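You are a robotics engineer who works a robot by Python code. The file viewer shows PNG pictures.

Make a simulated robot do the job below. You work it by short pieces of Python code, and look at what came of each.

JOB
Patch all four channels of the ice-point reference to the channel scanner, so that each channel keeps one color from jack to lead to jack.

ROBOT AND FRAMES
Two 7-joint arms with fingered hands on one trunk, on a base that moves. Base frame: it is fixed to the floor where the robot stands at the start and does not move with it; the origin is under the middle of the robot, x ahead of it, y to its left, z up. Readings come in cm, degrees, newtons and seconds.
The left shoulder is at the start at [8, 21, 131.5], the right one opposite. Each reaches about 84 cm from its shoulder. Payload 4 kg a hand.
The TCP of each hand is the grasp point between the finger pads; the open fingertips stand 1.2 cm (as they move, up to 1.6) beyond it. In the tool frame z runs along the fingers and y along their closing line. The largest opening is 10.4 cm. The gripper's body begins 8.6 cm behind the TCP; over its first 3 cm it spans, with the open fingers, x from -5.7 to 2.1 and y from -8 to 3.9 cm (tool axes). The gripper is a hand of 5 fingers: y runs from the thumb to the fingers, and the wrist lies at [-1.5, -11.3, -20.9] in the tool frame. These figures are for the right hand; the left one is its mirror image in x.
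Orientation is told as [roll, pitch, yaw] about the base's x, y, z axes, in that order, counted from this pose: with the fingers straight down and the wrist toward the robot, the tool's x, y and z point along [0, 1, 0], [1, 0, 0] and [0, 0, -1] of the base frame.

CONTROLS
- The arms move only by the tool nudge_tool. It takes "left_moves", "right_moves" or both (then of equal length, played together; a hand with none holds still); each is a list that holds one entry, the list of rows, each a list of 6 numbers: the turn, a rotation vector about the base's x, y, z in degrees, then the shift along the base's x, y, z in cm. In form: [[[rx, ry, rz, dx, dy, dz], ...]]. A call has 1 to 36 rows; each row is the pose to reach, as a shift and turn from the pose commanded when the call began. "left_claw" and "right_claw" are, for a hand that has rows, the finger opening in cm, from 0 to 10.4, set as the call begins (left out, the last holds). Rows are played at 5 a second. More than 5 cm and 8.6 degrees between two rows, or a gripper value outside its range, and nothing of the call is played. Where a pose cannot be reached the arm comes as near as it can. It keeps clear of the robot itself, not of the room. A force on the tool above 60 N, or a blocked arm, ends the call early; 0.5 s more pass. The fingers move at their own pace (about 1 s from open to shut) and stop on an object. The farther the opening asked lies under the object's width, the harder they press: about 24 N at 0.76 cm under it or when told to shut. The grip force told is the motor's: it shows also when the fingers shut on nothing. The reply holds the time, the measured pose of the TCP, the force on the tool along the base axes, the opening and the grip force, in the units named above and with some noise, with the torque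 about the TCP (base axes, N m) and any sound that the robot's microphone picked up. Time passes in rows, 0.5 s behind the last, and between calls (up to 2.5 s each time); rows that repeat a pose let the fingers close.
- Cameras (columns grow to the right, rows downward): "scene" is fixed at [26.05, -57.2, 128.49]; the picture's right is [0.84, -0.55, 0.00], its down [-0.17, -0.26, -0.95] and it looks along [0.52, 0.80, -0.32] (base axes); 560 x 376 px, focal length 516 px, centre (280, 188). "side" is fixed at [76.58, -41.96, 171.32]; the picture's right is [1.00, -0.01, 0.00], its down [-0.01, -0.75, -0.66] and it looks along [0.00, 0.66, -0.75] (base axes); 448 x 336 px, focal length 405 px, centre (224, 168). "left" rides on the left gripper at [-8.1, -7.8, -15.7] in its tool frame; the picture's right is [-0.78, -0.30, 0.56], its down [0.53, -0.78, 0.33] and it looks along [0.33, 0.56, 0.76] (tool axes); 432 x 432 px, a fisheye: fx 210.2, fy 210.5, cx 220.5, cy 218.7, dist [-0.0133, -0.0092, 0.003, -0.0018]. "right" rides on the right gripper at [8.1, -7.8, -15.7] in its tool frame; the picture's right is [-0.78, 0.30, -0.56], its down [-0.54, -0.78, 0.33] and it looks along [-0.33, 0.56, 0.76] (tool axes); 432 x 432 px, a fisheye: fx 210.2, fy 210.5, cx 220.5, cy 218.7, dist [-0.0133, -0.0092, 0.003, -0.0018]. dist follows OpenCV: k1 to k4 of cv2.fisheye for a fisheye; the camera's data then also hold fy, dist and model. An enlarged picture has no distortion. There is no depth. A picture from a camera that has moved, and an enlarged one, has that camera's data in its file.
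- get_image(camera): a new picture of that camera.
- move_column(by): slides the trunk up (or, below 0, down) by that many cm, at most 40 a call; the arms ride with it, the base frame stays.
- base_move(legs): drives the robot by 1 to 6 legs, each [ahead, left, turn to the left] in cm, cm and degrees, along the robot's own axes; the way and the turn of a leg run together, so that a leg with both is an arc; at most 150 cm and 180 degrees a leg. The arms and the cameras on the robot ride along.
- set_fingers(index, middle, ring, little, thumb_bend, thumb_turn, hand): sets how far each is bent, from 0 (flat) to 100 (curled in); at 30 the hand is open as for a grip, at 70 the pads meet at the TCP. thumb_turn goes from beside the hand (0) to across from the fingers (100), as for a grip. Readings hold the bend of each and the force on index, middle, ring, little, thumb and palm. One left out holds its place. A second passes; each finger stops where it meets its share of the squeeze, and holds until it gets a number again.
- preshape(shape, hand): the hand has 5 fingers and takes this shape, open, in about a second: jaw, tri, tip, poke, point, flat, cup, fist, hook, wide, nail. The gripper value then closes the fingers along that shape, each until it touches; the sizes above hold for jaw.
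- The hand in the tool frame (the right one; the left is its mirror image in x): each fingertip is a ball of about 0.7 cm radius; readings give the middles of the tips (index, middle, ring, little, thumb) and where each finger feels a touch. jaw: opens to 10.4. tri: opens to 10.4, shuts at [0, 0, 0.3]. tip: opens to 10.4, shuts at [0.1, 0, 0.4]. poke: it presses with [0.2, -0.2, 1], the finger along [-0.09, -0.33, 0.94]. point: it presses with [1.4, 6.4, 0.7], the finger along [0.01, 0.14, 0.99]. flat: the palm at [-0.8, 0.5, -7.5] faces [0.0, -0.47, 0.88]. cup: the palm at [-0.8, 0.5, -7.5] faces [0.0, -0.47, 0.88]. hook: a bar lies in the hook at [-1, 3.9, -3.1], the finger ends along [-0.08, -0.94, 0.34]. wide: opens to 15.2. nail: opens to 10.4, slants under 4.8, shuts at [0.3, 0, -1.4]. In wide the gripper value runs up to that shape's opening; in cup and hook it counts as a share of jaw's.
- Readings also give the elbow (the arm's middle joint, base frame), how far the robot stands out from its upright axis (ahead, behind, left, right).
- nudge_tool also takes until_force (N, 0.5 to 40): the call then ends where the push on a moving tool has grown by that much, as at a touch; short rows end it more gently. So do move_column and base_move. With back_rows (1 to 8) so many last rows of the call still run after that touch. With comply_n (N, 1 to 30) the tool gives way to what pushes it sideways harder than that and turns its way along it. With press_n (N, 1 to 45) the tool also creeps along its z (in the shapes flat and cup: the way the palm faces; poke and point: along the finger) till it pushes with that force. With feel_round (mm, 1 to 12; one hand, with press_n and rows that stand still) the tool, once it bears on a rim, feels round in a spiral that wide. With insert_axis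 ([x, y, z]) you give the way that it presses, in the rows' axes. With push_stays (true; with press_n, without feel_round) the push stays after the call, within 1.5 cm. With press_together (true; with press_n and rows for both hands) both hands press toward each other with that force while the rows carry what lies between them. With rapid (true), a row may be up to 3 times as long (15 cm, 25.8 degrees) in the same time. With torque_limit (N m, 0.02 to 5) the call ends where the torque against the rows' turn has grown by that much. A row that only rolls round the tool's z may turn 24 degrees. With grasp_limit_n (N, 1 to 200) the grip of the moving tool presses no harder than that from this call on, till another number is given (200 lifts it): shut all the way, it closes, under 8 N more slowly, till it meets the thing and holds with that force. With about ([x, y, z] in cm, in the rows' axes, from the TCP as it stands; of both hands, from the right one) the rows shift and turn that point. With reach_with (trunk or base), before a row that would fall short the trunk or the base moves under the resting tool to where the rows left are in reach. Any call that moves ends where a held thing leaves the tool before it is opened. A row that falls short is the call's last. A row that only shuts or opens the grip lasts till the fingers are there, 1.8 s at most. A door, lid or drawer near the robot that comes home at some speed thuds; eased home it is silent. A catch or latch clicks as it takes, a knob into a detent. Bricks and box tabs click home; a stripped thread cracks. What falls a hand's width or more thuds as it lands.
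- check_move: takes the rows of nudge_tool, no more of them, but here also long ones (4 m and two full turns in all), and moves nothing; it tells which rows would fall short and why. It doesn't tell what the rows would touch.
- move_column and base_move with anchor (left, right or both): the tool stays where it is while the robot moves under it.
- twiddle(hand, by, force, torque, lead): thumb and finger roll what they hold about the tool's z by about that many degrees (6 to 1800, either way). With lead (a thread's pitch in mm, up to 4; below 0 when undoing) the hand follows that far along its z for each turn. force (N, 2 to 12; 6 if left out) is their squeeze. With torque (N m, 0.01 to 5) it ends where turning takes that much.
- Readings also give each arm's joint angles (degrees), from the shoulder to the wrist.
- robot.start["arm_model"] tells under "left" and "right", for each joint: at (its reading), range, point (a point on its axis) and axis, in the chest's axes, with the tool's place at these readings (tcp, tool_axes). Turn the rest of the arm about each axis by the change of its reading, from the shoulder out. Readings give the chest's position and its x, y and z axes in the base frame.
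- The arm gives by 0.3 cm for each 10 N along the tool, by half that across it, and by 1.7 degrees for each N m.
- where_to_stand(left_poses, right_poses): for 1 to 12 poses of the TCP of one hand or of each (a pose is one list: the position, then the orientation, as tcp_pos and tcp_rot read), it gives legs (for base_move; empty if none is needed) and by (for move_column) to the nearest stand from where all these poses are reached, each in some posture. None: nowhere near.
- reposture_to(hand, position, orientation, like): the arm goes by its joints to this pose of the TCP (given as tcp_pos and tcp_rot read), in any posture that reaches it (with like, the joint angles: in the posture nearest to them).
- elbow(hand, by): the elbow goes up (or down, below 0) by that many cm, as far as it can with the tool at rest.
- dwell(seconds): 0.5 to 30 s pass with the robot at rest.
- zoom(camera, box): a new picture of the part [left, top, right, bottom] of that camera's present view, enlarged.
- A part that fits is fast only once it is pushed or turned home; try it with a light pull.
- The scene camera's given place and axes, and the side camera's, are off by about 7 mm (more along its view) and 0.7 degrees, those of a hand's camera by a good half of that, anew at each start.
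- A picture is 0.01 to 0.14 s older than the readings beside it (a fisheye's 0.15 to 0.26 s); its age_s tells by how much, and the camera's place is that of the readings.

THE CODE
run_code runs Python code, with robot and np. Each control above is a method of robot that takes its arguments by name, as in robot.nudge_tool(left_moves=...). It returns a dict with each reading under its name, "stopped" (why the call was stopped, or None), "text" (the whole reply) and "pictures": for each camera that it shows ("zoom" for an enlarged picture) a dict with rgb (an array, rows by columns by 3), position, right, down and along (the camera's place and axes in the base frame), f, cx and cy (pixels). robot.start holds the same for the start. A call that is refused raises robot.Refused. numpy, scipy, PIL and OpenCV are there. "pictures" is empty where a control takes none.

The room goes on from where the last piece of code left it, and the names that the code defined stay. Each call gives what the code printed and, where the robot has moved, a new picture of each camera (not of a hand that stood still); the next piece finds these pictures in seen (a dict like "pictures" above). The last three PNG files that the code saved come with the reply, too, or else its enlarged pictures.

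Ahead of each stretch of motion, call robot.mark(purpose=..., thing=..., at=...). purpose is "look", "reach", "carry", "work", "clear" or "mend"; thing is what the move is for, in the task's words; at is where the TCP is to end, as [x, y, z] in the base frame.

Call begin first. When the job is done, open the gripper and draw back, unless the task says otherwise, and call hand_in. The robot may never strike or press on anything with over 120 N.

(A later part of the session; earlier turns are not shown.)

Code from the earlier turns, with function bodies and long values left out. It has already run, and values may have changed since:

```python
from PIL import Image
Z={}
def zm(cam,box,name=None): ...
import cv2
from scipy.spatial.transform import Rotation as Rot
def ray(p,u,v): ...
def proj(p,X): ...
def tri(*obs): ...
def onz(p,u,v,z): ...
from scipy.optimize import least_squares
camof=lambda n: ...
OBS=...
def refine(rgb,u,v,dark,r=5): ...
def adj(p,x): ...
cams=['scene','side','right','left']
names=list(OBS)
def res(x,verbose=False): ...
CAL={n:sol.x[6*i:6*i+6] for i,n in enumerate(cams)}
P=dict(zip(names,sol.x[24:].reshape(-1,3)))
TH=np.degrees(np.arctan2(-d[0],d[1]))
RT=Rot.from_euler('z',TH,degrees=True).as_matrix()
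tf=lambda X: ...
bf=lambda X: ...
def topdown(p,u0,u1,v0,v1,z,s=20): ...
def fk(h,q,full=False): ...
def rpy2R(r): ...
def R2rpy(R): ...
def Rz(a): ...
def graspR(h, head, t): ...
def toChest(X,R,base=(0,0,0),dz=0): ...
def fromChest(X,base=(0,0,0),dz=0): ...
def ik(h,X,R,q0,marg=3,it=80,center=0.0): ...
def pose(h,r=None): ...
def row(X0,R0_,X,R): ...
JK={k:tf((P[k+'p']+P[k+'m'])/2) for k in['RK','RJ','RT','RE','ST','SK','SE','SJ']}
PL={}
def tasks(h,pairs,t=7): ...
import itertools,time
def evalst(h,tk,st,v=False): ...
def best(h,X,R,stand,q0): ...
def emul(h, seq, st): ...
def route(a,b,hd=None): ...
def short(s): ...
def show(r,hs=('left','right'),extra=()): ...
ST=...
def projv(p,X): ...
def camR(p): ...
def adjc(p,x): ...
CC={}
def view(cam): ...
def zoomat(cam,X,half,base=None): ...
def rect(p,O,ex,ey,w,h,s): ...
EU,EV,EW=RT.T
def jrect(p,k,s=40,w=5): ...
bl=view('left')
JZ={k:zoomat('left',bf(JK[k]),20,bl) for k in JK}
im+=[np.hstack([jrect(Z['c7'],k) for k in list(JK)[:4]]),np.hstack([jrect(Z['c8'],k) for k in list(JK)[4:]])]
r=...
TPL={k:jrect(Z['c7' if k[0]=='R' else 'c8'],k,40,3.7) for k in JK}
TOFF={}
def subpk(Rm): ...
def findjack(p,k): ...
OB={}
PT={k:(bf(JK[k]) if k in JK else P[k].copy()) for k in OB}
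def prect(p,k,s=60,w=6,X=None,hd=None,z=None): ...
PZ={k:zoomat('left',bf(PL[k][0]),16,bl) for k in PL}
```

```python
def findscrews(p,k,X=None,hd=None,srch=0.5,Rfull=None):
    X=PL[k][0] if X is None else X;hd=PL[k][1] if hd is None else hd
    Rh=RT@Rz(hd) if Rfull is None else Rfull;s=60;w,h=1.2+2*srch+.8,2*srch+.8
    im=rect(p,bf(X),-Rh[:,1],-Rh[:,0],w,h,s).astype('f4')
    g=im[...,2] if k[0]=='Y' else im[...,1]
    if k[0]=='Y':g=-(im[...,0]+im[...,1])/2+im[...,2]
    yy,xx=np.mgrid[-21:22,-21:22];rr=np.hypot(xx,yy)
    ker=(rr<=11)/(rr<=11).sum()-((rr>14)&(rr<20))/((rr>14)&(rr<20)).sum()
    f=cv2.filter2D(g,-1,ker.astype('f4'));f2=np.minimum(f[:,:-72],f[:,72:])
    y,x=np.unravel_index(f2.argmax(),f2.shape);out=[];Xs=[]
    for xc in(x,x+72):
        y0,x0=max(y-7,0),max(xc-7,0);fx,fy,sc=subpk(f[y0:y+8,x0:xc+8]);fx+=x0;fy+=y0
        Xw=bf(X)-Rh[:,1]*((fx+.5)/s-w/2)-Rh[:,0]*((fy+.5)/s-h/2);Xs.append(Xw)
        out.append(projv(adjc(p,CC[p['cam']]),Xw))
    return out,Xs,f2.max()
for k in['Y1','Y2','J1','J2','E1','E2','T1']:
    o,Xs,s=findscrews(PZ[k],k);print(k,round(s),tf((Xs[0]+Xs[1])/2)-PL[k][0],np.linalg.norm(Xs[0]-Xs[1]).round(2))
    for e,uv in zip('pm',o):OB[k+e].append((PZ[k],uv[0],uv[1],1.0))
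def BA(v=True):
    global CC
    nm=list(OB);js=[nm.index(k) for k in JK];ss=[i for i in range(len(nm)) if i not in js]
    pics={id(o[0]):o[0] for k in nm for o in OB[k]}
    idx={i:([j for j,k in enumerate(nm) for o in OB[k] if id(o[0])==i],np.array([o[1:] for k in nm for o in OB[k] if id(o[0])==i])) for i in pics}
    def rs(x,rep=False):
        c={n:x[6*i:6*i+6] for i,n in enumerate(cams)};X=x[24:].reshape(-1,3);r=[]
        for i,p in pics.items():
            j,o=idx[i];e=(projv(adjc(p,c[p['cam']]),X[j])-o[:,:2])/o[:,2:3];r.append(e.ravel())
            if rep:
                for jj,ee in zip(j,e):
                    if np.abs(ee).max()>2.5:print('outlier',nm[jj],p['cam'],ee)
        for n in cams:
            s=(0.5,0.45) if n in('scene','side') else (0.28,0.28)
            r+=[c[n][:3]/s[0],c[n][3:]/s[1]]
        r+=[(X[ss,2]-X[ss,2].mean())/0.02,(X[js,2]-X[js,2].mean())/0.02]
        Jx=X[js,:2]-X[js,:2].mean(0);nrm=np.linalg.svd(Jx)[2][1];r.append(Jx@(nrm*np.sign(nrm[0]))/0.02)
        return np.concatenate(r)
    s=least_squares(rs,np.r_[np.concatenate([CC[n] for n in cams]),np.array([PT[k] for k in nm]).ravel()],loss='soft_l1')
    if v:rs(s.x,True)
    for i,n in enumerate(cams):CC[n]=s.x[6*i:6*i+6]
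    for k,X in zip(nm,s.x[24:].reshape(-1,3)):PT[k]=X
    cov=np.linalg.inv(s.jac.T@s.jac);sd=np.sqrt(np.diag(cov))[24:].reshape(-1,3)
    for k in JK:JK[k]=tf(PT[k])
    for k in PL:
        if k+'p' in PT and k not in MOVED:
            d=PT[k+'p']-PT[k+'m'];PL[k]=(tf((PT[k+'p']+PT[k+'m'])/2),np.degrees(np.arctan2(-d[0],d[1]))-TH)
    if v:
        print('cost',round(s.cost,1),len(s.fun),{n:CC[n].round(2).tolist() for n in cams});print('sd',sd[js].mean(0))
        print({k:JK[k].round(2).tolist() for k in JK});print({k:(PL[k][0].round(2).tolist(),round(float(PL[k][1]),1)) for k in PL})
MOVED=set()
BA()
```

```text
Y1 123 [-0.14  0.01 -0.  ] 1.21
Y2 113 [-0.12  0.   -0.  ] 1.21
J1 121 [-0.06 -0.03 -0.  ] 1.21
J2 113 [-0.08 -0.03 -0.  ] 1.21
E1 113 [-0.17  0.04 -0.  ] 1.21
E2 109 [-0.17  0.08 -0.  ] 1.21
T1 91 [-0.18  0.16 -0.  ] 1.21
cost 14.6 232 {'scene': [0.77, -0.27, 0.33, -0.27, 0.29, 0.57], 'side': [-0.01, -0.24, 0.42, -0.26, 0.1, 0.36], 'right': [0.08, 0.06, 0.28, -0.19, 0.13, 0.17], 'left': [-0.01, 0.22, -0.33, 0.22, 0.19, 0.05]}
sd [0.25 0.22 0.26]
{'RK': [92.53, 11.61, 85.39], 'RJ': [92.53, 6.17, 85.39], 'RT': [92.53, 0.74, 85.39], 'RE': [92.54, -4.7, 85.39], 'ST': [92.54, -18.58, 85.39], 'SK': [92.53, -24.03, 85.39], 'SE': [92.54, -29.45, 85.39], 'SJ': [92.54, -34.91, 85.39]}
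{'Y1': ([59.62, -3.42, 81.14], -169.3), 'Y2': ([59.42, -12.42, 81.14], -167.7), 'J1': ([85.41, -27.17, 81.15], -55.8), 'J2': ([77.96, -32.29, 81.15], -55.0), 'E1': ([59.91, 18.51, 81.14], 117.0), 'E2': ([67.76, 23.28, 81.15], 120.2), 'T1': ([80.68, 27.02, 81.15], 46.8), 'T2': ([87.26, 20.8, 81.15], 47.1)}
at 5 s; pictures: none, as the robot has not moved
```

```python
from scipy.interpolate import PchipInterpolator, CubicSpline
def gR(h,hd,t,ro=0):
    # table-frame heading, tilt (nose of the plug axis up), roll about the plug axis -> base-frame tool rotation
    Rp=RT@Rz(hd)@Rot.from_euler('y',-t,degrees=True).as_matrix()@Rot.from_euler('x',ro,degrees=True).as_matrix()
    return Rp@graspR(h,0,0)
def hpr(h,R):
    e=Rot.from_matrix(RT.T@R@graspR(h,0,0).T).as_euler('ZYX',degrees=True);return np.array([e[0],-e[1],e[2]])
def cur(h):
    X,R=pose(h,ST);return np.r_[tf(X),hpr(h,R)]
def mkrows(h,wps,v=4.0,w=7.5,start=None,ease=True,hold=0):
    s0=cur(h) if start is None else np.array(start,float)
    W=[s0]+[np.r_[p,np.zeros(6-len(p))] for p in map(lambda p:np.array(p,float),wps)]
    W=np.array(W);W[0,3]+=360*np.round((W[1,3]-W[0,3])/360)
    d=np.diff(W,axis=0);c=np.maximum(np.linalg.norm(d[:,:3],axis=1)/v,np.linalg.norm(d[:,3:],axis=1)/w)+1e-6
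    s=np.r_[0,np.cumsum(c)];f=PchipInterpolator(s,W);ss=np.linspace(0,s[-1],400);Q=f(ss);d=np.diff(Q,axis=0)
    c=np.r_[0,np.cumsum(np.maximum(np.linalg.norm(d[:,:3],axis=1)/v,np.linalg.norm(d[:,3:],axis=1)/w))];Lc=c[-1]
    if ease:
        n=int(np.ceil(Lc+1.5));i=np.arange(n)+.5;sp=np.minimum(1,np.minimum(i/1.3,(n-i)/2.0));tt=np.cumsum(sp)/sp.sum()*Lc
    else:n=max(1,int(np.ceil(Lc)));tt=np.arange(1,n+1)/n*Lc
    Q=f(np.interp(tt,c,ss));X0,R0_=bf(s0[:3]),gR(h,*s0[3:])
    rows=[[float(x) for x in row(X0,R0_,bf(q[:3]),gR(h,*q[3:]))] for q in Q]
    return rows+[rows[-1]]*hold
def chk(h,rows):return robot.check_move(**{h+'_moves':[rows]})['text']
LOG=[]
def go(h,wps,claw=None,v=4.0,w=7.5,hold=0,ease=True,start=None,check=True,quiet=False,**kw):
    global ST
    rows=mkrows(h,wps,v,w,start,ease,hold)
    if check:
        t=chk(h,rows)
        if not t.startswith('every'):print('NOT MOVED',t);return None
    a={h+'_moves':[rows]}
    if claw is not None:a[h+'_claw']=claw
    r=robot.nudge_tool(**a,**kw);ST={**ST,**r};LOG.append(r)
    if not quiet:print(len(rows),'rows');show(r,(h,))
    return r
def tips(h):
    X,R=pose(h,ST);return np.array([tf(X+R@np.array(t)) for t in ST[h+'_fingertips']])
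def ahead(hd):return Rz(hd)[:,0]
h='left';X,hd=PL['J1'];G=X+0.5*ahead(hd)
wp=[[82,-16,98,-75,3],[G[0],G[1],87.5,hd,5]]
print(cur(h));print(chk(h,mkrows(h,wp)))
robot.mark(purpose='reach',thing='black lead, first plug',at=list(bf([G[0],G[1],81.3])))
r=robot.preshape(shape='tri',hand='left');ST={**ST,**r};print(r['left_fingertips'],r['left_bend'])
r=go(h,wp,claw=4.0);print(r['left_fingertips'],r['left_bend']);print(tips(h))
```

```text
[  79.9     7.55  105.46 -111.43   -0.9    -0.2 ]
every row is in reach
left fingertips at the last pose, as now bent (base frame): [[93.5, 10.1, 87.3], [92.2, 11.1, 87.1], [90.8, 12.1, 87.3], [89.3, 12.8, 89.1], [86.5, 0.7, 87.4]]
[[-0.8, 5.78, 0.35], [0.91, 5.95, 0.44], [2.58, -0.84, -4.96], [3.62, -0.85, -5.59], [-0.04, -5.9, 0.25]] [31.0, 30.0, 92.0, 92.0, 30.0, 97.0]
12 rows
t 9.0 stopped: None
left tcp(table) [ 85.41 -27.71  87.78] head -55.8 tilt 4.9 roll 0.0 F(table) [0.07 0.19 0.1 ] T [-0.02  0.04  0.02] w 4.03 gf 0.0
   q [37.3, 25.1, -48.8, 89.2, -13.3, -86.9, 67.6] ff [0.0, 0.0, 0.0, 0.1, 0.0, 0.0]
left joints allow a turn about the tool's z of [230.0, -60.0]
[[-0.95, 2.73, 0.39], [0.83, 2.73, 0.36], [2.57, -0.74, -5.41], [3.59, -0.77, -6.17], [0.03, -2.72, 0.29]] [55.0, 55.0, 95.0, 96.0, 54.0, 100.0]
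[[ 88.22 -26.99  87.47]
 [ 87.22 -25.52  87.35]
 [ 83.1  -25.62  92.95]
 [ 82.47 -24.75  93.62]
 [ 83.16 -29.23  87.49]]
at 9 s; pictures: scene, left, side
```

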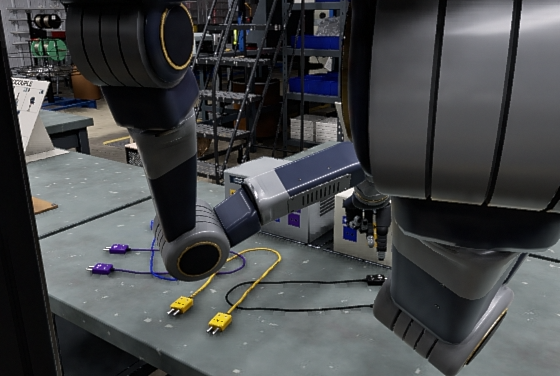

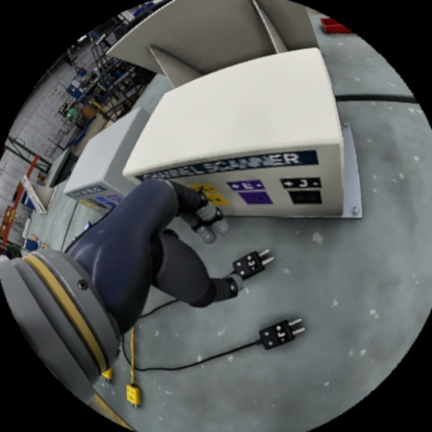

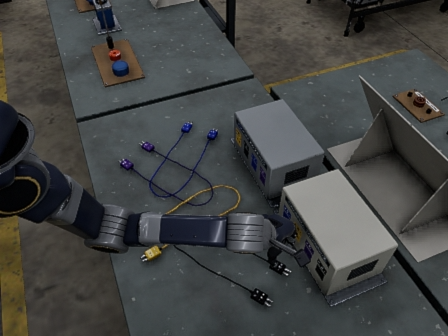

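```python
def addviews(cam,jacks=(),plugs=(),half=24,minscore=0.9):
    b=view(cam);ims=[]
    for k in jacks:
        p=zoomat(cam,bf(JK[k]),half,b);uv,s,d=findjack(p,k);print(k,round(float(s),3),d)
        ims.append(cv2.resize(jrect(p,k,50,5),(250,250)))
        if s>minscore:OB[k].append((p,uv[0],uv[1],1.0))
    for k in plugs:
        p=zoomat(cam,bf(PL[k][0]+ahead(PL[k][1])*1.2),half+4,b);o,Xs,s=findscrews(p,k);dd=np.linalg.norm(Xs[0]-Xs[1])
        print(k,round(s),tf((Xs[0]+Xs[1])/2)-PL[k][0],dd.round(2));ims.append(cv2.resize(prect(p,k),(146,250)))
        if abs(dd-1.2)<.08 and k not in MOVED:
            for e,uv in zip('pm',o):OB[k+e].append((p,uv[0],uv[1],1.0))
    if ims:Image.fromarray(np.hstack(ims)).save('v.png')
addviews('left',['SE','SJ'],['J1','J2'])
BA()
p=robot.zoom(camera='left',box=[160,180,290,310])['pictures']['zoom'];Image.fromarray(cv2.resize(p['rgb'],None,fx=2,fy=2,interpolation=cv2.INTER_CUBIC)).save('a.png')
p=robot.zoom(camera='scene',box=[310,175,430,295])['pictures']['zoom'];Image.fromarray(cv2.resize(p['rgb'],None,fx=1.5,fy=1.5,interpolation=cv2.INTER_CUBIC)).save('b.png')
```

```text
SE 0.953 (np.float32(0.41), np.float32(-0.18))
SJ 0.955 (np.float32(0.35), np.float32(-0.2))
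J1 109 [-0.12  0.33 -0.  ] 1.21
J2 102 [-0.13  0.31 -0.  ] 1.21
cost 16.6 244 {'scene': [0.52, -0.2, 0.1, -0.27, 0.29, 0.57], 'side': [-0.31, -0.17, 0.4, -0.26, 0.08, 0.38], 'right': [0.08, 0.32, 0.09, -0.23, 0.11, 0.14], 'left': [0.15, 0.46, -0.55, 0.23, 0.21, 0.04]}
sd [0.05 0.04 0.26]
{'RK': [92.16, 11.65, 85.4], 'RJ': [92.16, 6.22, 85.4], 'RT': [92.16, 0.79, 85.4], 'RE': [92.17, -4.65, 85.4], 'ST': [92.17, -18.53, 85.39], 'SK': [92.17, -23.98, 85.4], 'SE': [92.18, -29.4, 85.4], 'SJ': [92.18, -34.85, 85.4]}
{'Y1': ([59.27, -3.37, 81.15], -169.3), 'Y2': ([59.07, -12.37, 81.15], -167.7), 'J1': ([85.04, -27.11, 81.16], -55.6), 'J2': ([77.59, -32.24, 81.16], -55.1), 'E1': ([59.56, 18.55, 81.15], 117.0), 'E2': ([67.41, 23.32, 81.16], 120.2), 'T1': ([80.32, 27.06, 81.15], 46.8), 'T2': ([86.9, 20.84, 81.15], 47.0)}
at 9 s; pictures: v.png, a.png, b.png
```

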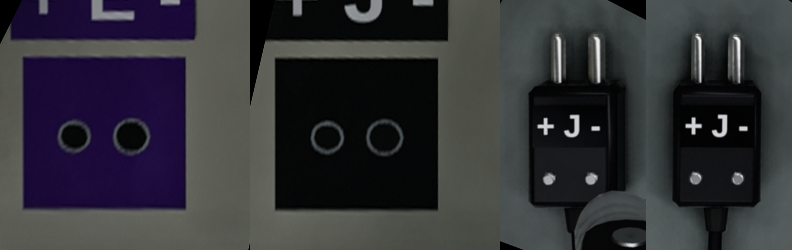

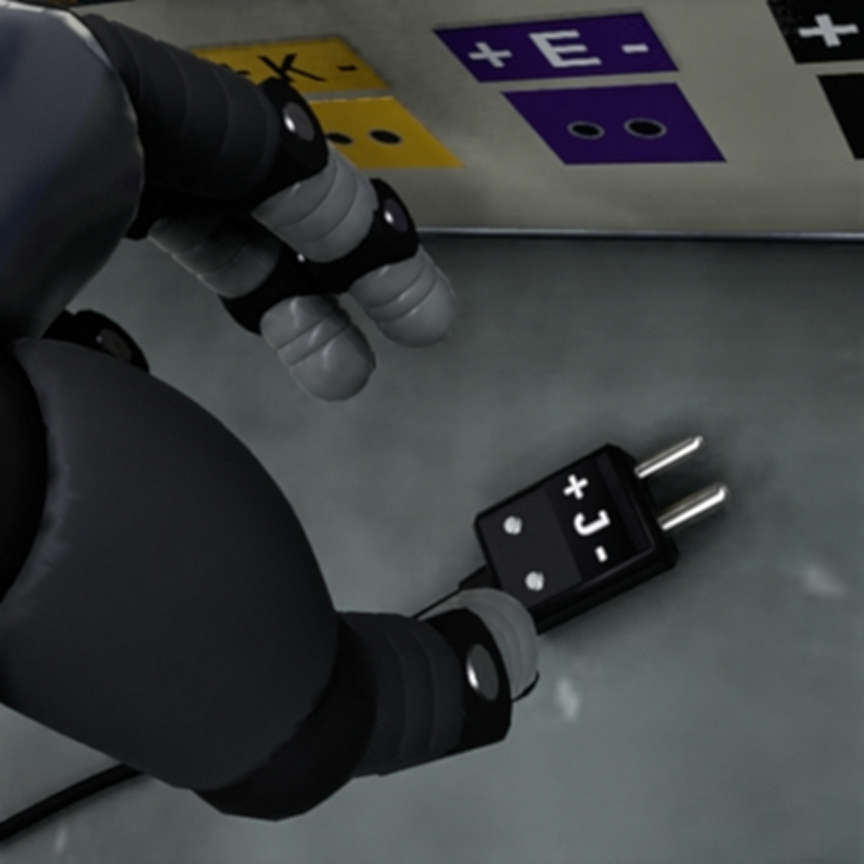

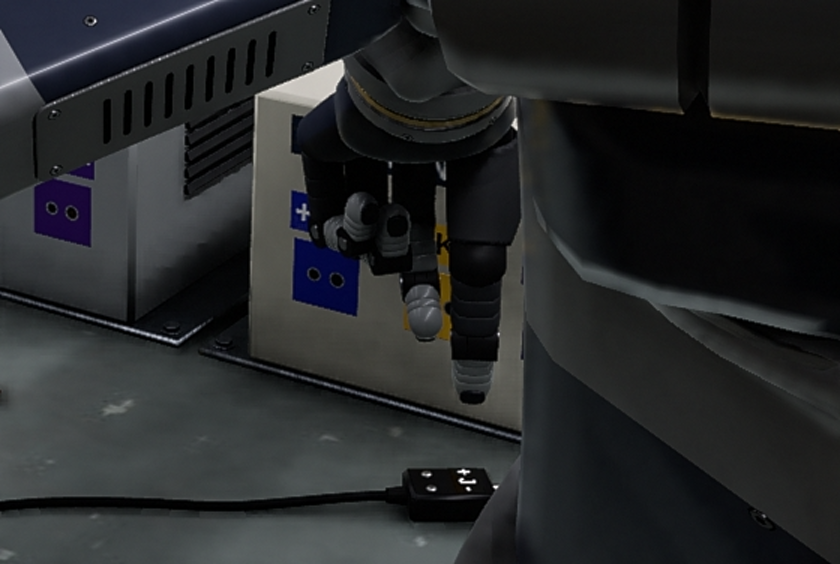

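```python
h='left';X,hd=PL['J1'];G=X+0.3*ahead(hd)
r=go(h,[[G[0],G[1],82.0,hd,7]],v=2.5)
print('want',G)
r=go(h,[[G[0],G[1],80.4,hd,7]],v=0.16,ease=False,until_force=3);print(tips(h));print(r['text'][:300])
```

```text
4 rows
t 10.2 stopped: None
left tcp(table) [ 85.36 -27.28  81.88] head -55.5 tilt 6.8 roll 0.1 F(table) [ 0.28 -0.11  0.3 ] T [ 0.01 -0.04 -0.02] w 4.03 gf 0.0
   q [40.4, 19.4, -50.6, 83.0, -17.2, -75.1, 71.0] ff [0.0, 0.1, 0.0, 0.0, 0.0, 0.0]
left joints allow a turn about the tool's z of [210.0, -120.0]
want [ 85.21 -27.36  81.16]
10 rows
t 12.0 stopped: stopped in row 7 (left hand): the force on the tool changed by as much as was asked; the commanded pose now lies on the row's line, as far along as the tool got
left tcp(table) [ 85.29 -27.39  81.33] head -55.4 tilt 7.1 roll 0.1 F(table) [-0.44 -0.58  0.8 ] T [ 0.03  0.01 -0.02] w 4.03 gf 0.2
   q [40.5, 18.9, -50.4, 82.3, -17.4, -73.6, 71.2] ff [0.1, 1.2, 0.1, 0.0, 0.0, 0.0]
left joints allow a turn about the tool's z of [210.0, -120.0]
stopped in row 7 (left hand) the force on the tool changed by as much as was asked; the commanded pose now lies on the row's line, as far along as the tool got
[[ 88.1  -26.66  81.07]
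 [ 87.05 -25.19  80.79]
 [ 82.85 -25.17  86.38]
 [ 82.19 -24.27  87.01]
 [ 83.05 -28.94  81.03]]
time: 12.0
left_tcp_pos: [89.39, 5.82, 81.33]
left_tcp_rot: [-7.1, -0.1, 56.1]
left_ft_force: [-0.2, -0.7, 0.8]
left_torque: [0.02, 0.02, -0.02]
left_grip_width: 4.03
left_grasp_force: 0.2
left_shape: tri
left_bend: [55.0, 55.0, 95.0, 96.0, 55.0, 100.0]
left_finger forces: [0.1, 1.2, 0.1, 0.0, 0.0,
at 12 s; pictures: scene, left, side
```

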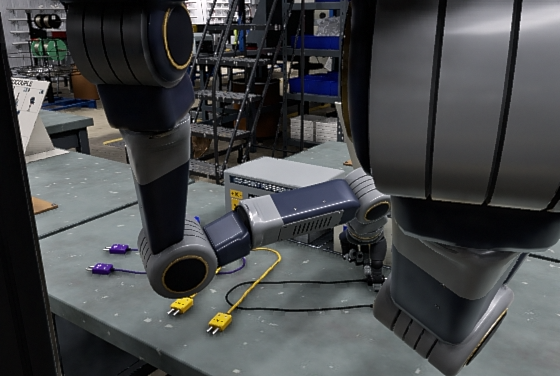

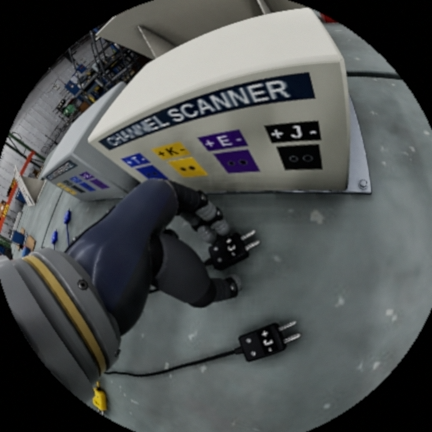

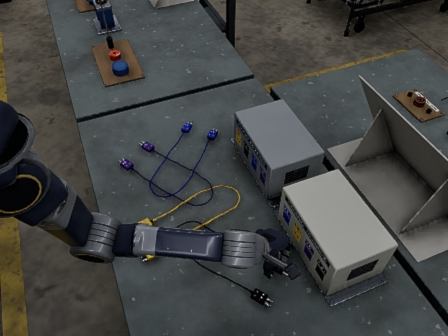

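```python
def big(cam,box,name,f=2):
    p=robot.zoom(camera=cam,box=list(box))['pictures']['zoom'];p['cam']=cam
    Image.fromarray(cv2.resize(p['rgb'],None,fx=f,fy=f,interpolation=cv2.INTER_CUBIC)).save(name+'.png');return p
addviews('left',['SK','SE','SJ'],['J1','J2'])
BA()
p=big('left',[180,205,280,305],'a')
print(r['left_fingertips'])
```

```text
SK 0.922 (np.float32(0.02), np.float32(-0.02))
SE 0.968 (np.float32(-0.01), np.float32(-0.03))
SJ 0.965 (np.float32(-0.03), np.float32(-0.04))
J1 86 [-0.04 -0.02 -0.  ] 1.21
J2 92 [-0.06 -0.03 -0.  ] 1.21
outlier J2m left [-0.11 -2.53]
cost 25.9 258 {'scene': [0.56, -0.05, -0.0, -0.3, 0.25, 0.57], 'side': [-0.32, -0.05, 0.41, -0.28, 0.04, 0.36], 'right': [0.05, 0.45, 0.15, -0.24, 0.11, 0.05], 'left': [0.2, 0.53, -0.41, 0.14, 0.35, -0.0]}
sd [0.04 0.04 0.21]
{'RK': [92.08, 11.68, 85.17], 'RJ': [92.09, 6.25, 85.18], 'RT': [92.1, 0.81, 85.17], 'RE': [92.11, -4.63, 85.17], 'ST': [92.13, -18.53, 85.17], 'SK': [92.14, -23.97, 85.18], 'SE': [92.16, -29.41, 85.18], 'SJ': [92.16, -34.88, 85.18]}
{'Y1': ([59.16, -3.38, 80.94], -169.3), 'Y2': ([58.96, -12.4, 80.95], -167.7), 'J1': ([84.99, -27.13, 80.95], -55.4), 'J2': ([77.52, -32.28, 80.96], -55.1), 'E1': ([59.45, 18.58, 80.95], 117.0), 'E2': ([67.3, 23.35, 80.95], 120.3), 'T1': ([80.22, 27.09, 80.95], 46.8), 'T2': ([86.8, 20.87, 80.94], 47.0)}
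[[-0.95, 2.73, 0.39], [0.88, 2.7, 0.44], [2.57, -0.74, -5.41], [3.59, -0.77, -6.17], [0.03, -2.72, 0.29]]
at 12 s; pictures: v.png, a.png
```

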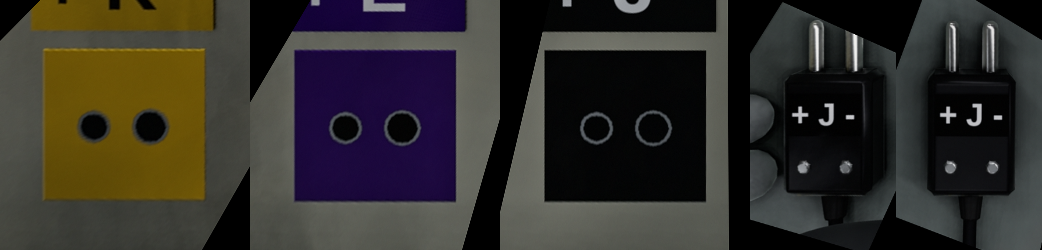

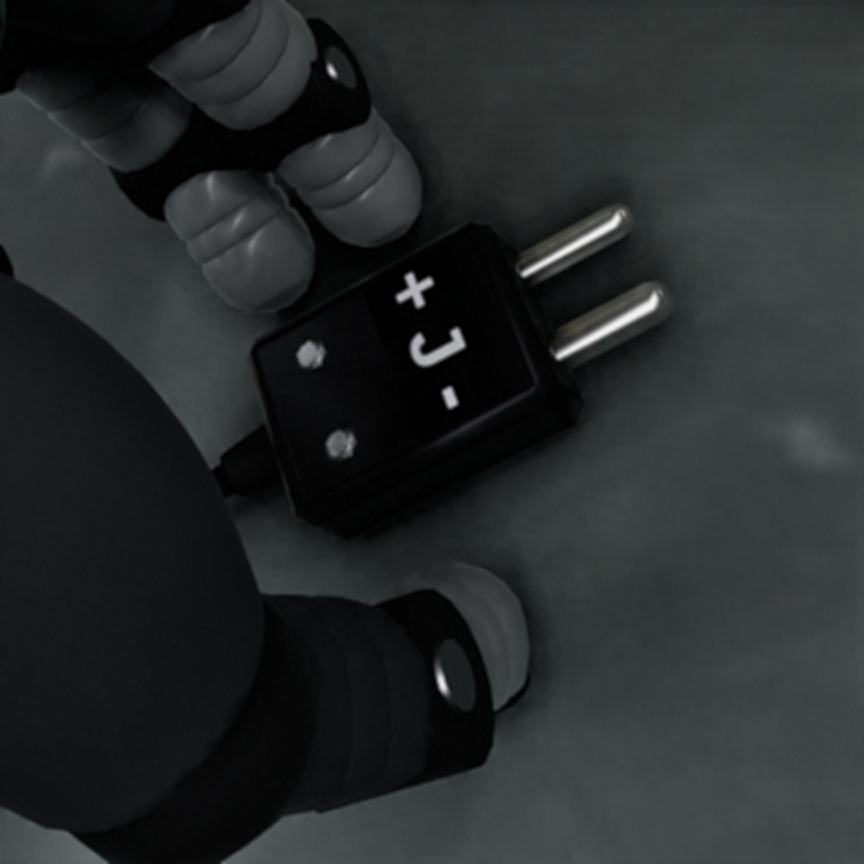

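```python
def shut(h,claw,dz=0.05,n=3):
    global ST
    r=robot.nudge_tool(**{h+'_moves':[[[0,0,0,0,0,dz]]*n],h+'_claw':claw});ST={**ST,**r};show(r,(h,));print(r[h+'_fingertips']);return r
REF=p
r=shut('left',1.0)
p=big('left',[180,205,280,305],'a')
```

```text
t 13.5 stopped: None
left tcp(table) [ 85.29 -27.39  81.32] head -55.4 tilt 7.2 roll 0.1 F(table) [ 0.3  -0.33  0.1 ] T [-0.01 -0.04  0.  ] w 1.98 gf 23.9
   q [40.5, 18.9, -50.4, 82.3, -17.4, -73.5, 71.2] ff [12.2, 10.5, 0.1, 0.0, 22.4, 0.0]
left joints allow a turn about the tool's z of [210.0, -120.0]
[[-0.9, 1.7, 0.39], [0.86, 1.65, 0.33], [2.45, -0.68, -6.3], [3.53, -0.7, -6.73], [0.03, -1.7, 0.21]]
at 14 s; pictures: scene, left, side, a.png
```

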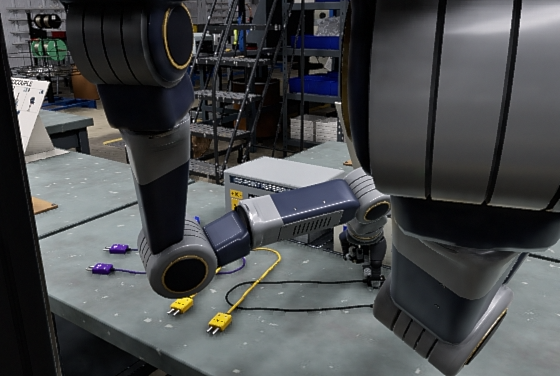

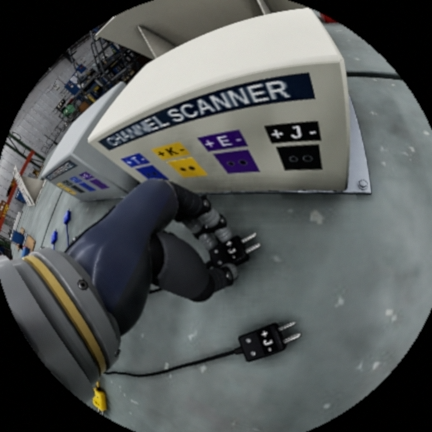

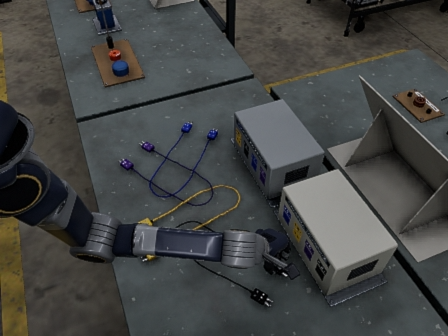

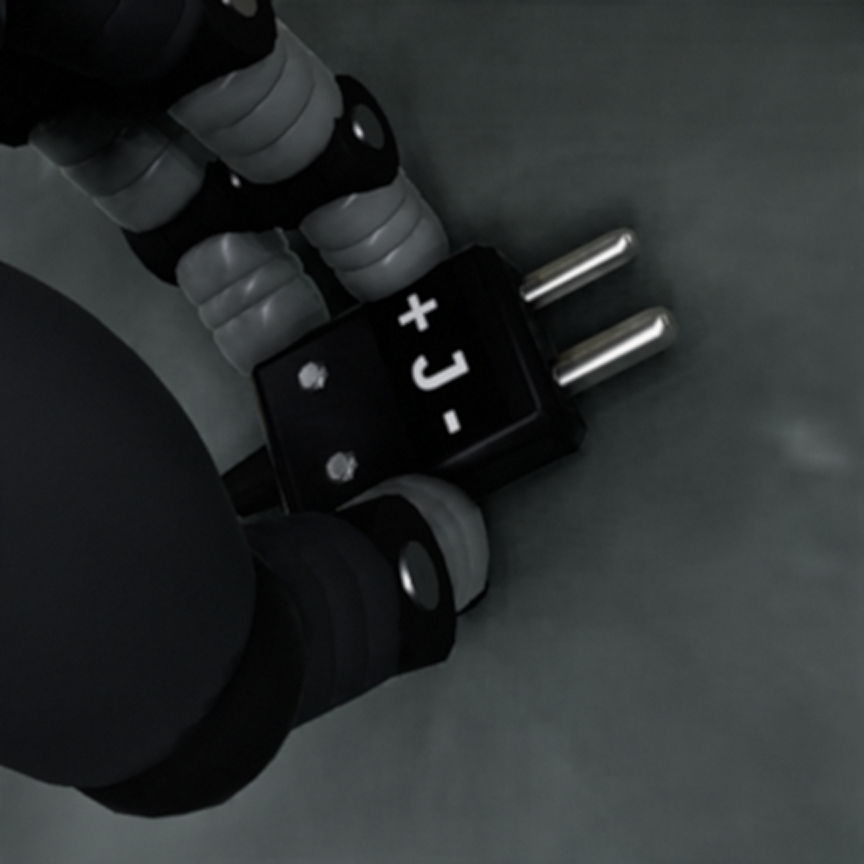

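```python
def plugT(k):
    X,hd=PL[k];return bf(X),RT@Rz(hd)
def gridrect(p,T,z,x0=-1.3,x1=4.6,w=3.4,s=130):
    O,R=T;im=rect(p,O+R@[(x0+x1)/2,0,z],-R[:,1],-R[:,0],w,x1-x0,s)
    im=(255*(im/255.)**0.65).astype('u1').copy()
    for x in np.arange(-1,4.6,.5):
        y=int(round((x1-x)*s));cv2.line(im,(0,y),(14,y),(255,0,0),1);cv2.line(im,(im.shape[1]-14,y),(im.shape[1],y),(255,0,0),1)
    for y in(-1.25,-.555,0,.555,1.25):
        x=int(round((w/2-y)*s));cv2.line(im,(x,0),(x,30),(255,0,0),1);cv2.line(im,(x,im.shape[0]-30),(x,im.shape[0]),(255,0,0),1)
    return im
pj=zoomat('left',bf(PL['J2'][0]+1.6*ahead(PL['J2'][1])),36)
Image.fromarray(np.hstack([gridrect(pj,plugT('J2'),-.63),gridrect(REF,plugT('J1'),-.63),gridrect(PZ['E1'],plugT('E1'),-.63)])).save('a.png')
Image.fromarray(np.hstack([gridrect(pj,plugT('J2'),0),gridrect(REF,plugT('J1'),0),gridrect(p,plugT('J1'),0)])).save('b.png')
for q,k in((pj,'J2'),(REF,'J1'),(PZ['E1'],'E1')):
    O,R=plugT(k);d=R.T@(O+R@[4,0,-.6]-adjc(q,CC['left'])['position']);print(d/-d[2])
```

```text
[-0.14 -0.03 -1.  ]
[-0.14  0.48 -1.  ]
[ 0.55  0.03 -1.  ]
at 14 s; pictures: a.png, b.png
```

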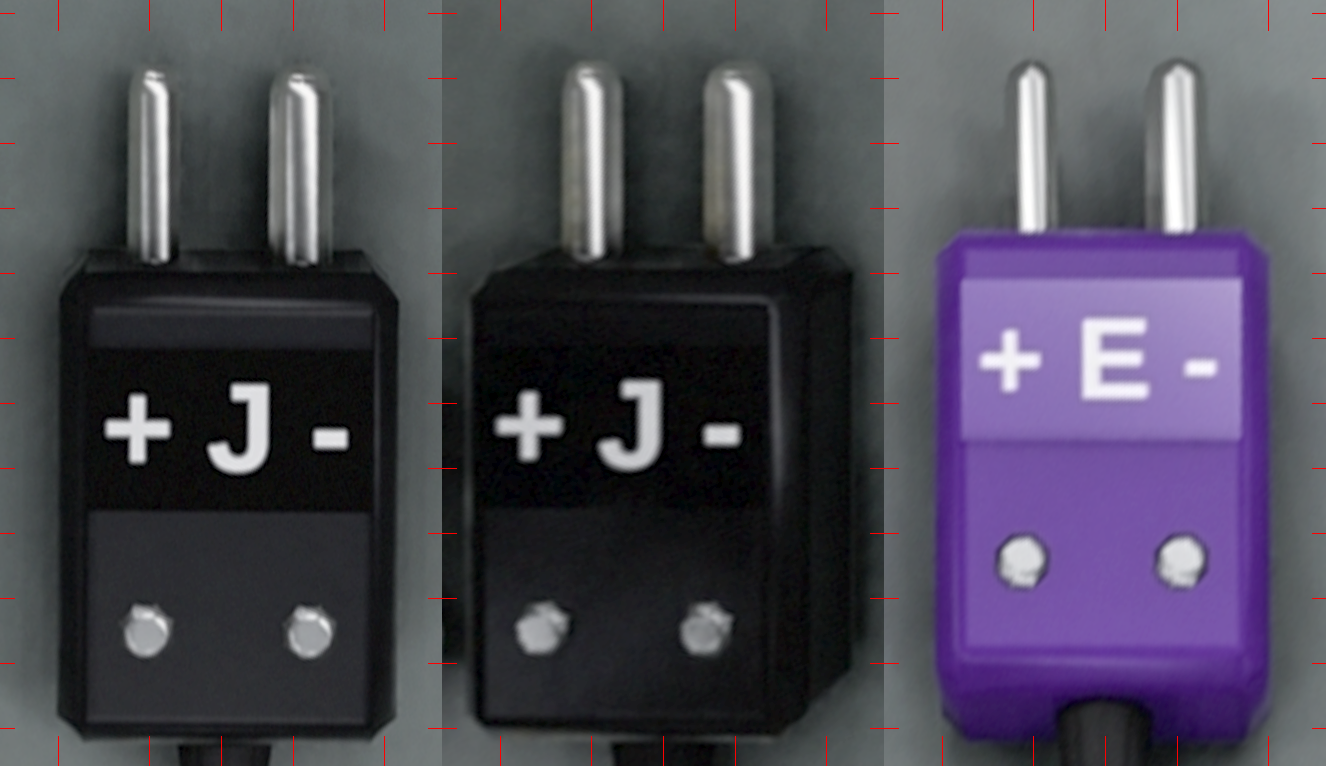

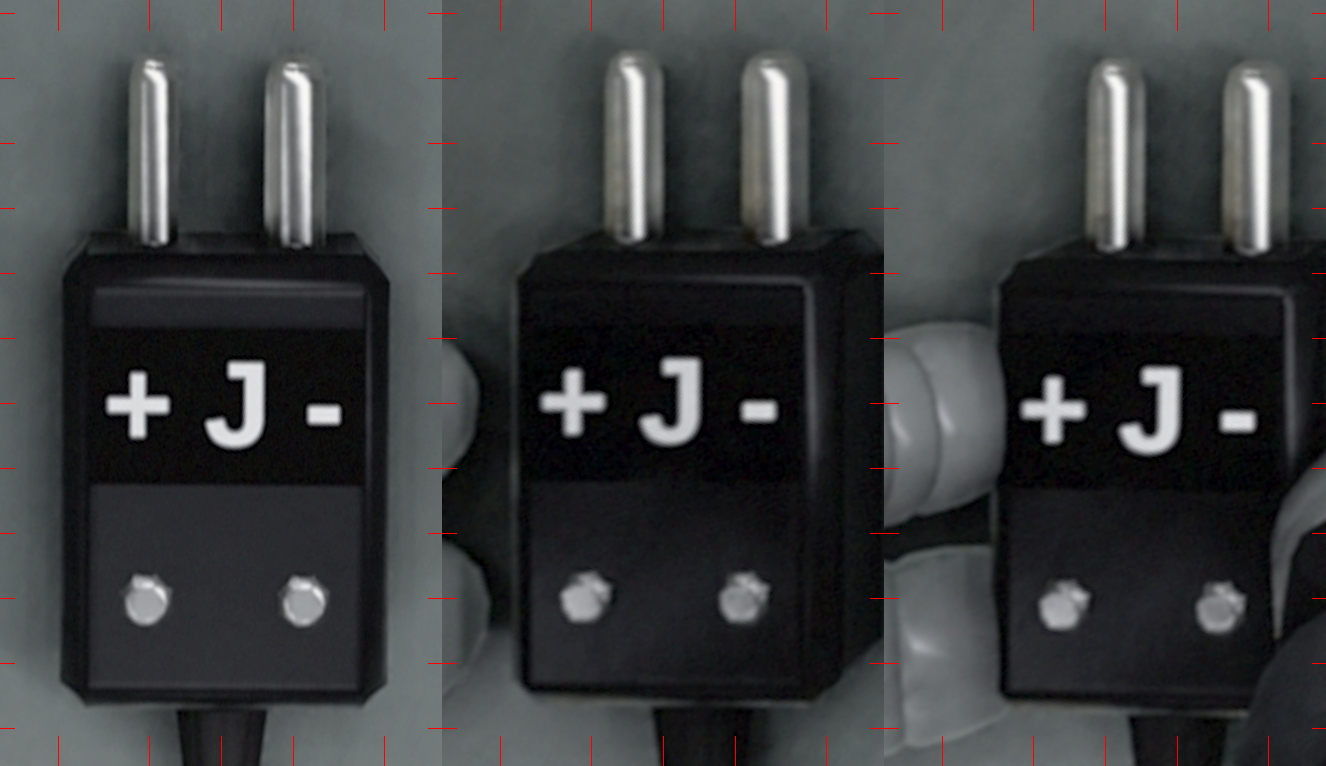

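```python
print(r['text']);print(LOG[-1]['text'][:900])
q=adjc(p,CC['left']);X,R=pose('left',ST)
im=cv2.resize(p['rgb'],None,fx=2,fy=2,interpolation=cv2.INTER_CUBIC);im=(255*(im/255.)**0.65).astype('u1')
for t in np.array(ST['left_fingertips'])[[0,1,4]]:
    W=X+R@t;c=projv(q,W)*2;rad=0.7/np.linalg.norm(W-q['position'])*q['f']*2
    cv2.circle(im,tuple(c.astype(int)),int(rad),(255,0,0),1);print(c)
Image.fromarray(im).save('a.png')
q=adjc(REF,CC['left']);X,R=pose('left',LOG[-1])
im=cv2.resize(REF['rgb'],None,fx=2,fy=2,interpolation=cv2.INTER_CUBIC);im=(255*(im/255.)**0.65).astype('u1')
for t in np.array(LOG[-1]['left_fingertips'])[[0,1,4]]:
    W=X+R@t;c=projv(q,W)*2;rad=0.7/np.linalg.norm(W-q['position'])*q['f']*2
    cv2.circle(im,tuple(c.astype(int)),int(rad),(255,0,0),1);print(c)
Image.fromarray(im).save('b.png')
```

```text
time: 13.5
left_tcp_pos: [89.39, 5.82, 81.32]
left_tcp_rot: [-7.2, -0.1, 56.1]
left_ft_force: [0.4, -0.2, 0.1]
left_mean force: [0.15, 0.29, 0.6]
left_torque: [0.0, -0.04, 0.0]
left_grip_width: 1.98
left_grasp_force: 23.9
left_shape: tri
left_bend: [62.0, 63.0, 100.0, 100.0, 62.0, 100.0]
left_finger forces: [12.2, 10.5, 0.1, 0.0, 22.4, 0.0]
left_fingertips: [[-0.9, 1.7, 0.39], [0.86, 1.65, 0.33], [2.45, -0.68, -6.3], [3.53, -0.7, -6.73], [0.03, -1.7, 0.21]]
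left_touch: [[-0.89, 1.26, 0.41], [1.06, 1.28, 0.25], -, -, [-0.04, -1.23, 0.33]]
left_joint angles: [40.5, 18.9, -50.4, 82.3, -17.4, -73.5, 71.2]
left_elbow: [50.05, 3.82, 97.74]
right_tcp_pos: [84.91, -36.76, 109.83]
right_tcp_rot: [0.5, -0.7, 0.6]
right_ft_force: [0.2, 0.1, -0.1]
right_mean force: [-0.16, -0.17, 0.32]
right_torque: [-0.03, 0.01, 0.0]
right_grip_width: 10.4
right_grasp_force: 0.0
right_shape: jaw
right_bend: [30.0, 30.0, 30.0, 30.0, 30.0, 97.0]
right_finger forces: [0.0, 0.0, 0.0, 0.0, 0.1, 0.1]
right_fingertips: [[0.63, 5.74, 0.29], [-1.05, 5.87, 0.44], [-2.81, 5.94, 0.02], [-4.29, 5.78, -1.91], [0.03, -5.94, 0.19]]
right_joint angles: [-37.4, 45.8, 30.3, 114.3, -27.3, -112.4, -12.9]
right_elbow: [60.47, -31.51, 104.48]
left joints allow a turn about the tool's z of: [210.0, -120.0]
trunk travel left (down, up): [-64.0, 20.0]
robot x, y, heading: [36.57, -23.66, 0.1]
stands out: [56.6, 27.0, 35.4, 30.0]
chest position: [36.97, -23.75, 126.49]
chest axes: [[1.0, 0.0036, -0.0023], [-0.0036, 1.0, -0.0006], [0.0023, 0.0006, 1.0]]
time: 12.0
left_tcp_pos: [89.39, 5.82, 81.33]
left_tcp_rot: [-7.1, -0.1, 56.1]
left_ft_force: [-0.2, -0.7, 0.8]
left_torque: [0.02, 0.02, -0.02]
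left_grip_width: 4.03
left_grasp_force: 0.2
left_shape: tri
left_bend: [55.0, 55.0, 95.0, 96.0, 55.0, 100.0]
left_finger forces: [0.1, 1.2, 0.1, 0.0, 0.0, 0.0]
left_fingertips: [[-0.95, 2.73, 0.39], [0.88, 2.7, 0.44], [2.57, -0.74, -5.41], [3.59, -0.77, -6.17], [0.03, -2.72, 0.29]]
left_touch: [-, [1.27, 2.61, 1.24], -, -, -]
left_joint angles: [40.5, 18.9, -50.4, 82.3, -17.4, -73.6, 71.2]
left_elbow: [50.05, 3.82, 97.74]
right_tcp_pos: [84.93, -36.77, 109.81]
right_tcp_rot: [0.5, -0.7, 0.6]
right_ft_force: [-0.3, -0.8, 0.1]
right_torque: [-0.03, 0.0, 0.0]
right_grip_width: 10.4
right_grasp_force: 0.1
right_shape: jaw
right_bend: [30.0, 30.0, 30.0, 30.0, 30.0, 97.0]
right_finger forces: [0.0, 0.1, 0.0, 0.0, 0.0, 0.0]
right_fingertips: [[0.63, 5.
[368.9  217.59]
[257.38 292.13]
[389.11 502.85]
[347.08 149.79]
[239.6  227.87]
[422.97 589.76]
at 14 s; pictures: a.png, b.png
```

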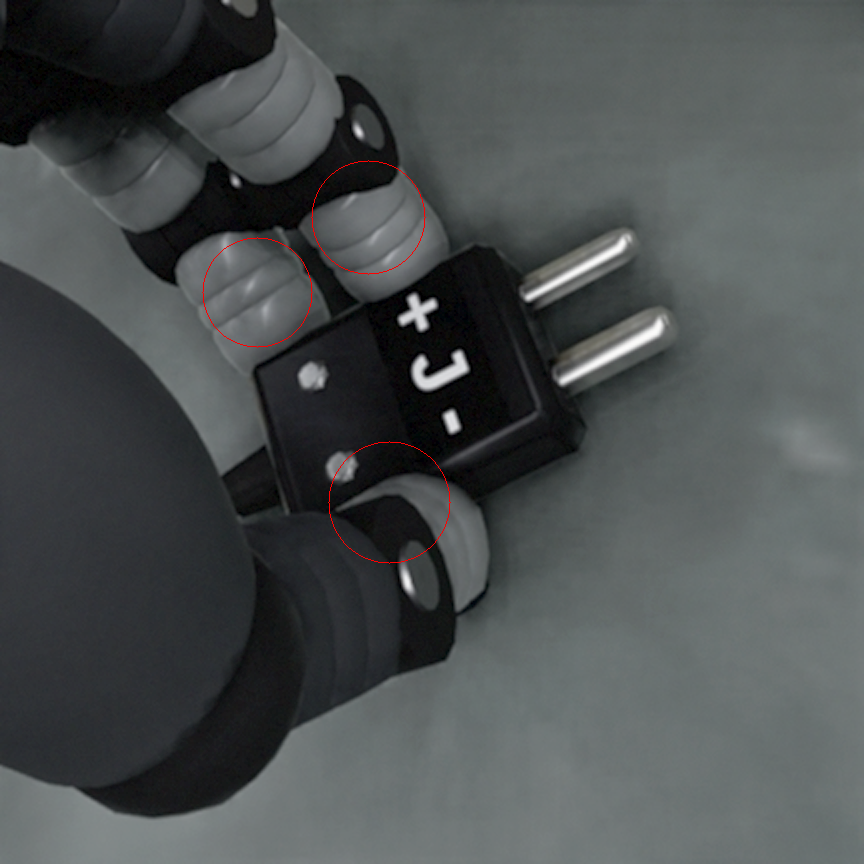

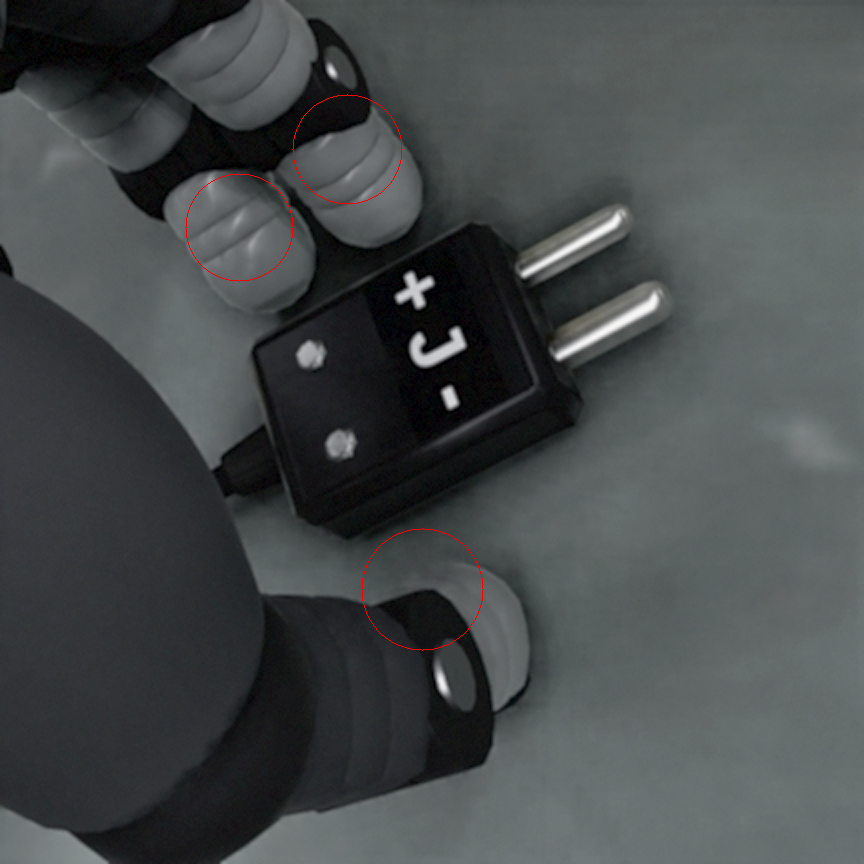

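```python
skey=lambda p:(p['cam'],)+tuple(np.round(p['position'],1))
SE_={}
def camq(p,own=True):
    q=adjc(p,CC[p['cam']])
    if own and skey(p) in SE_:q=adj(q,SE_[skey(p)])
    return q
HELD=[] # (picture, pixel of screws p and m, tcp pos, tcp R, tool y of plug middle)
o,Xs,s=findscrews(p,'J1');HELD.append((p,o,*pose('left',ST),0.015))
SSIG={}
def BA(v=True):
    nm=list(OB);js=[nm.index(k) for k in JK];ss=[i for i in range(len(nm)) if i not in js]
    pics={id(o[0]):o[0] for k in nm for o in OB[k]}
    sts=sorted({skey(p) for p in pics.values() if p['cam'] in('left','right')});ns=len(sts)
    idx={i:([j for j,k in enumerate(nm) for o in OB[k] if id(o[0])==i],np.array([o[1:] for k in nm for o in OB[k] if id(o[0])==i])) for i in pics}
    def rs(x,rep=False):
        c={n:x[6*i:6*i+6] for i,n in enumerate(cams)};se=dict(zip(sts,x[24:24+6*ns].reshape(-1,6)));X=x[24+6*ns:].reshape(-1,3);r=[];Q={}
        def cq(p):
            k=skey(p)
            if k not in Q:
                q=adjc(p,c[p['cam']]);Q[k]=adj(q,se[k]) if k in se else q
            return {**Q[k],'f':p['f'],'cx':p['cx'],'cy':p['cy']}
        for i,p in pics.items():
            j,o=idx[i];e=(projv(cq(p),X[j])-o[:,:2])/o[:,2:3];r.append(e.ravel())
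            if rep:
                for jj,ee in zip(j,e):
                    if np.abs(ee).max()>2.5:print('outlier',nm[jj],p['cam'],ee)
        for n in cams:
            s=(0.5,0.45) if n in('scene','side') else (0.28,0.28)
            r+=[c[n][:3]/s[0],c[n][3:]/s[1]]
        for k in sts:
            s=SSIG.get(k,(0.15,0.12));r+=[se[k][:3]/s[0],se[k][3:]/s[1]]
        for p,o,Xt,Rt,y in HELD:
            q=adjc(p,c[p['cam']]);m=np.mean([onz(q,*uv,81.25) for uv in o],0);r.append([((m-Xt)@Rt[:,1]-y)/0.03])
        r+=[(X[ss,2]-81.25)/0.02,(X[js,2]-X[js,2].mean())/0.02]
        Jx=X[js,:2]-X[js,:2].mean(0);nrm=np.linalg.svd(Jx)[2][1];r.append(Jx@(nrm*np.sign(nrm[0]))/0.02)
        return np.concatenate(r)
    s=least_squares(rs,np.r_[np.concatenate([CC[n] for n in cams]),np.concatenate([SE_.get(k,np.zeros(6)) for k in sts]),np.array([PT[k] for k in nm]).ravel()],loss='soft_l1',f_scale=2,max_nfev=12)
    if v:rs(s.x,True)
    for i,n in enumerate(cams):CC[n]=s.x[6*i:6*i+6]
    SE_.update(dict(zip(sts,s.x[24:24+6*ns].reshape(-1,6))))
    for k,X in zip(nm,s.x[24+6*ns:].reshape(-1,3)):PT[k]=X
    cov=np.linalg.inv(s.jac.T@s.jac);sd=np.sqrt(np.diag(cov))[24+6*ns:].reshape(-1,3)
    for k in JK:JK[k]=tf(PT[k])
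    for k in PL:
        if k+'p' in PT and k not in MOVED:
            d=PT[k+'p']-PT[k+'m'];PL[k]=(tf((PT[k+'p']+PT[k+'m'])/2),np.degrees(np.arctan2(-d[0],d[1]))-TH)
    if v:
        print('cost',round(s.cost,1),len(s.fun),{n:CC[n].round(2).tolist() for n in cams});print('sd',sd[js].mean(0))
        for k in sts:print(k[0],np.array(k[1:]),tf(SE_[k][:3]),tf(SE_[k][3:]))
        print({k:JK[k].round(2).tolist() for k in JK});print({k:(PL[k][0].round(2).tolist(),round(float(PL[k][1]),1)) for k in PL})
SSIG[skey(REF)]=(0.04,0.05)
t0=time.time();BA();print(time.time()-t0)
print(REF['position'],p['position'],view('left')['position'])
```

```text
cost 13.3 289 {'scene': [0.75, -0.29, 0.69, -0.26, 0.23, 0.56], 'side': [-0.15, -0.26, 0.75, -0.23, 0.12, 0.28], 'right': [-0.01, -0.01, 0.29, -0.12, 0.07, 0.1], 'left': [0.04, 0.09, -0.32, 0.12, 0.22, -0.0]}
sd [0.11 0.09 0.03]
left [ 27.4  51.9 126.1] [-0.07  0.05  0.08] [-0.02 -0.01  0.03]
left [ 63.9  27.9 121.2] [ 0.01  0.13 -0.02] [ 0.04  0.05 -0.03]
left [90.  -4.  97.9] [ 0.   -0.01 -0.  ] [-0.01 -0.01  0.  ]
left [ 90.9  -4.6 104. ] [-0.03 -0.03 -0.02] [-0.01  0.02 -0.02]
right [ 40.   -5.1 130.6] [ 0.03 -0.04 -0.06] [-0.    0.01 -0.03]
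{'RK': [92.39, 11.64, 85.47], 'RJ': [92.4, 6.22, 85.48], 'RT': [92.4, 0.8, 85.47], 'RE': [92.41, -4.61, 85.47], 'ST': [92.43, -18.44, 85.47], 'SK': [92.43, -23.86, 85.47], 'SE': [92.44, -29.26, 85.47], 'SJ': [92.44, -34.69, 85.47]}
{'Y1': ([59.61, -3.38, 81.25], -169.2), 'Y2': ([59.43, -12.35, 81.25], -167.7), 'J1': ([85.33, -26.99, 81.25], -55.4), 'J2': ([77.91, -32.11, 81.25], -55.2), 'E1': ([59.88, 18.48, 81.25], 117.0), 'E2': ([67.71, 23.25, 81.25], 120.3), 'T1': ([80.58, 27.0, 81.25], 46.8), 'T2': ([87.15, 20.81, 81.25], 47.1)}
1.0705711841583252
[90.02 -4.05 97.92] [90.   -4.03 97.91] [90.   -4.03 97.91]
at 14 s; pictures: none, as the robot has not moved
```

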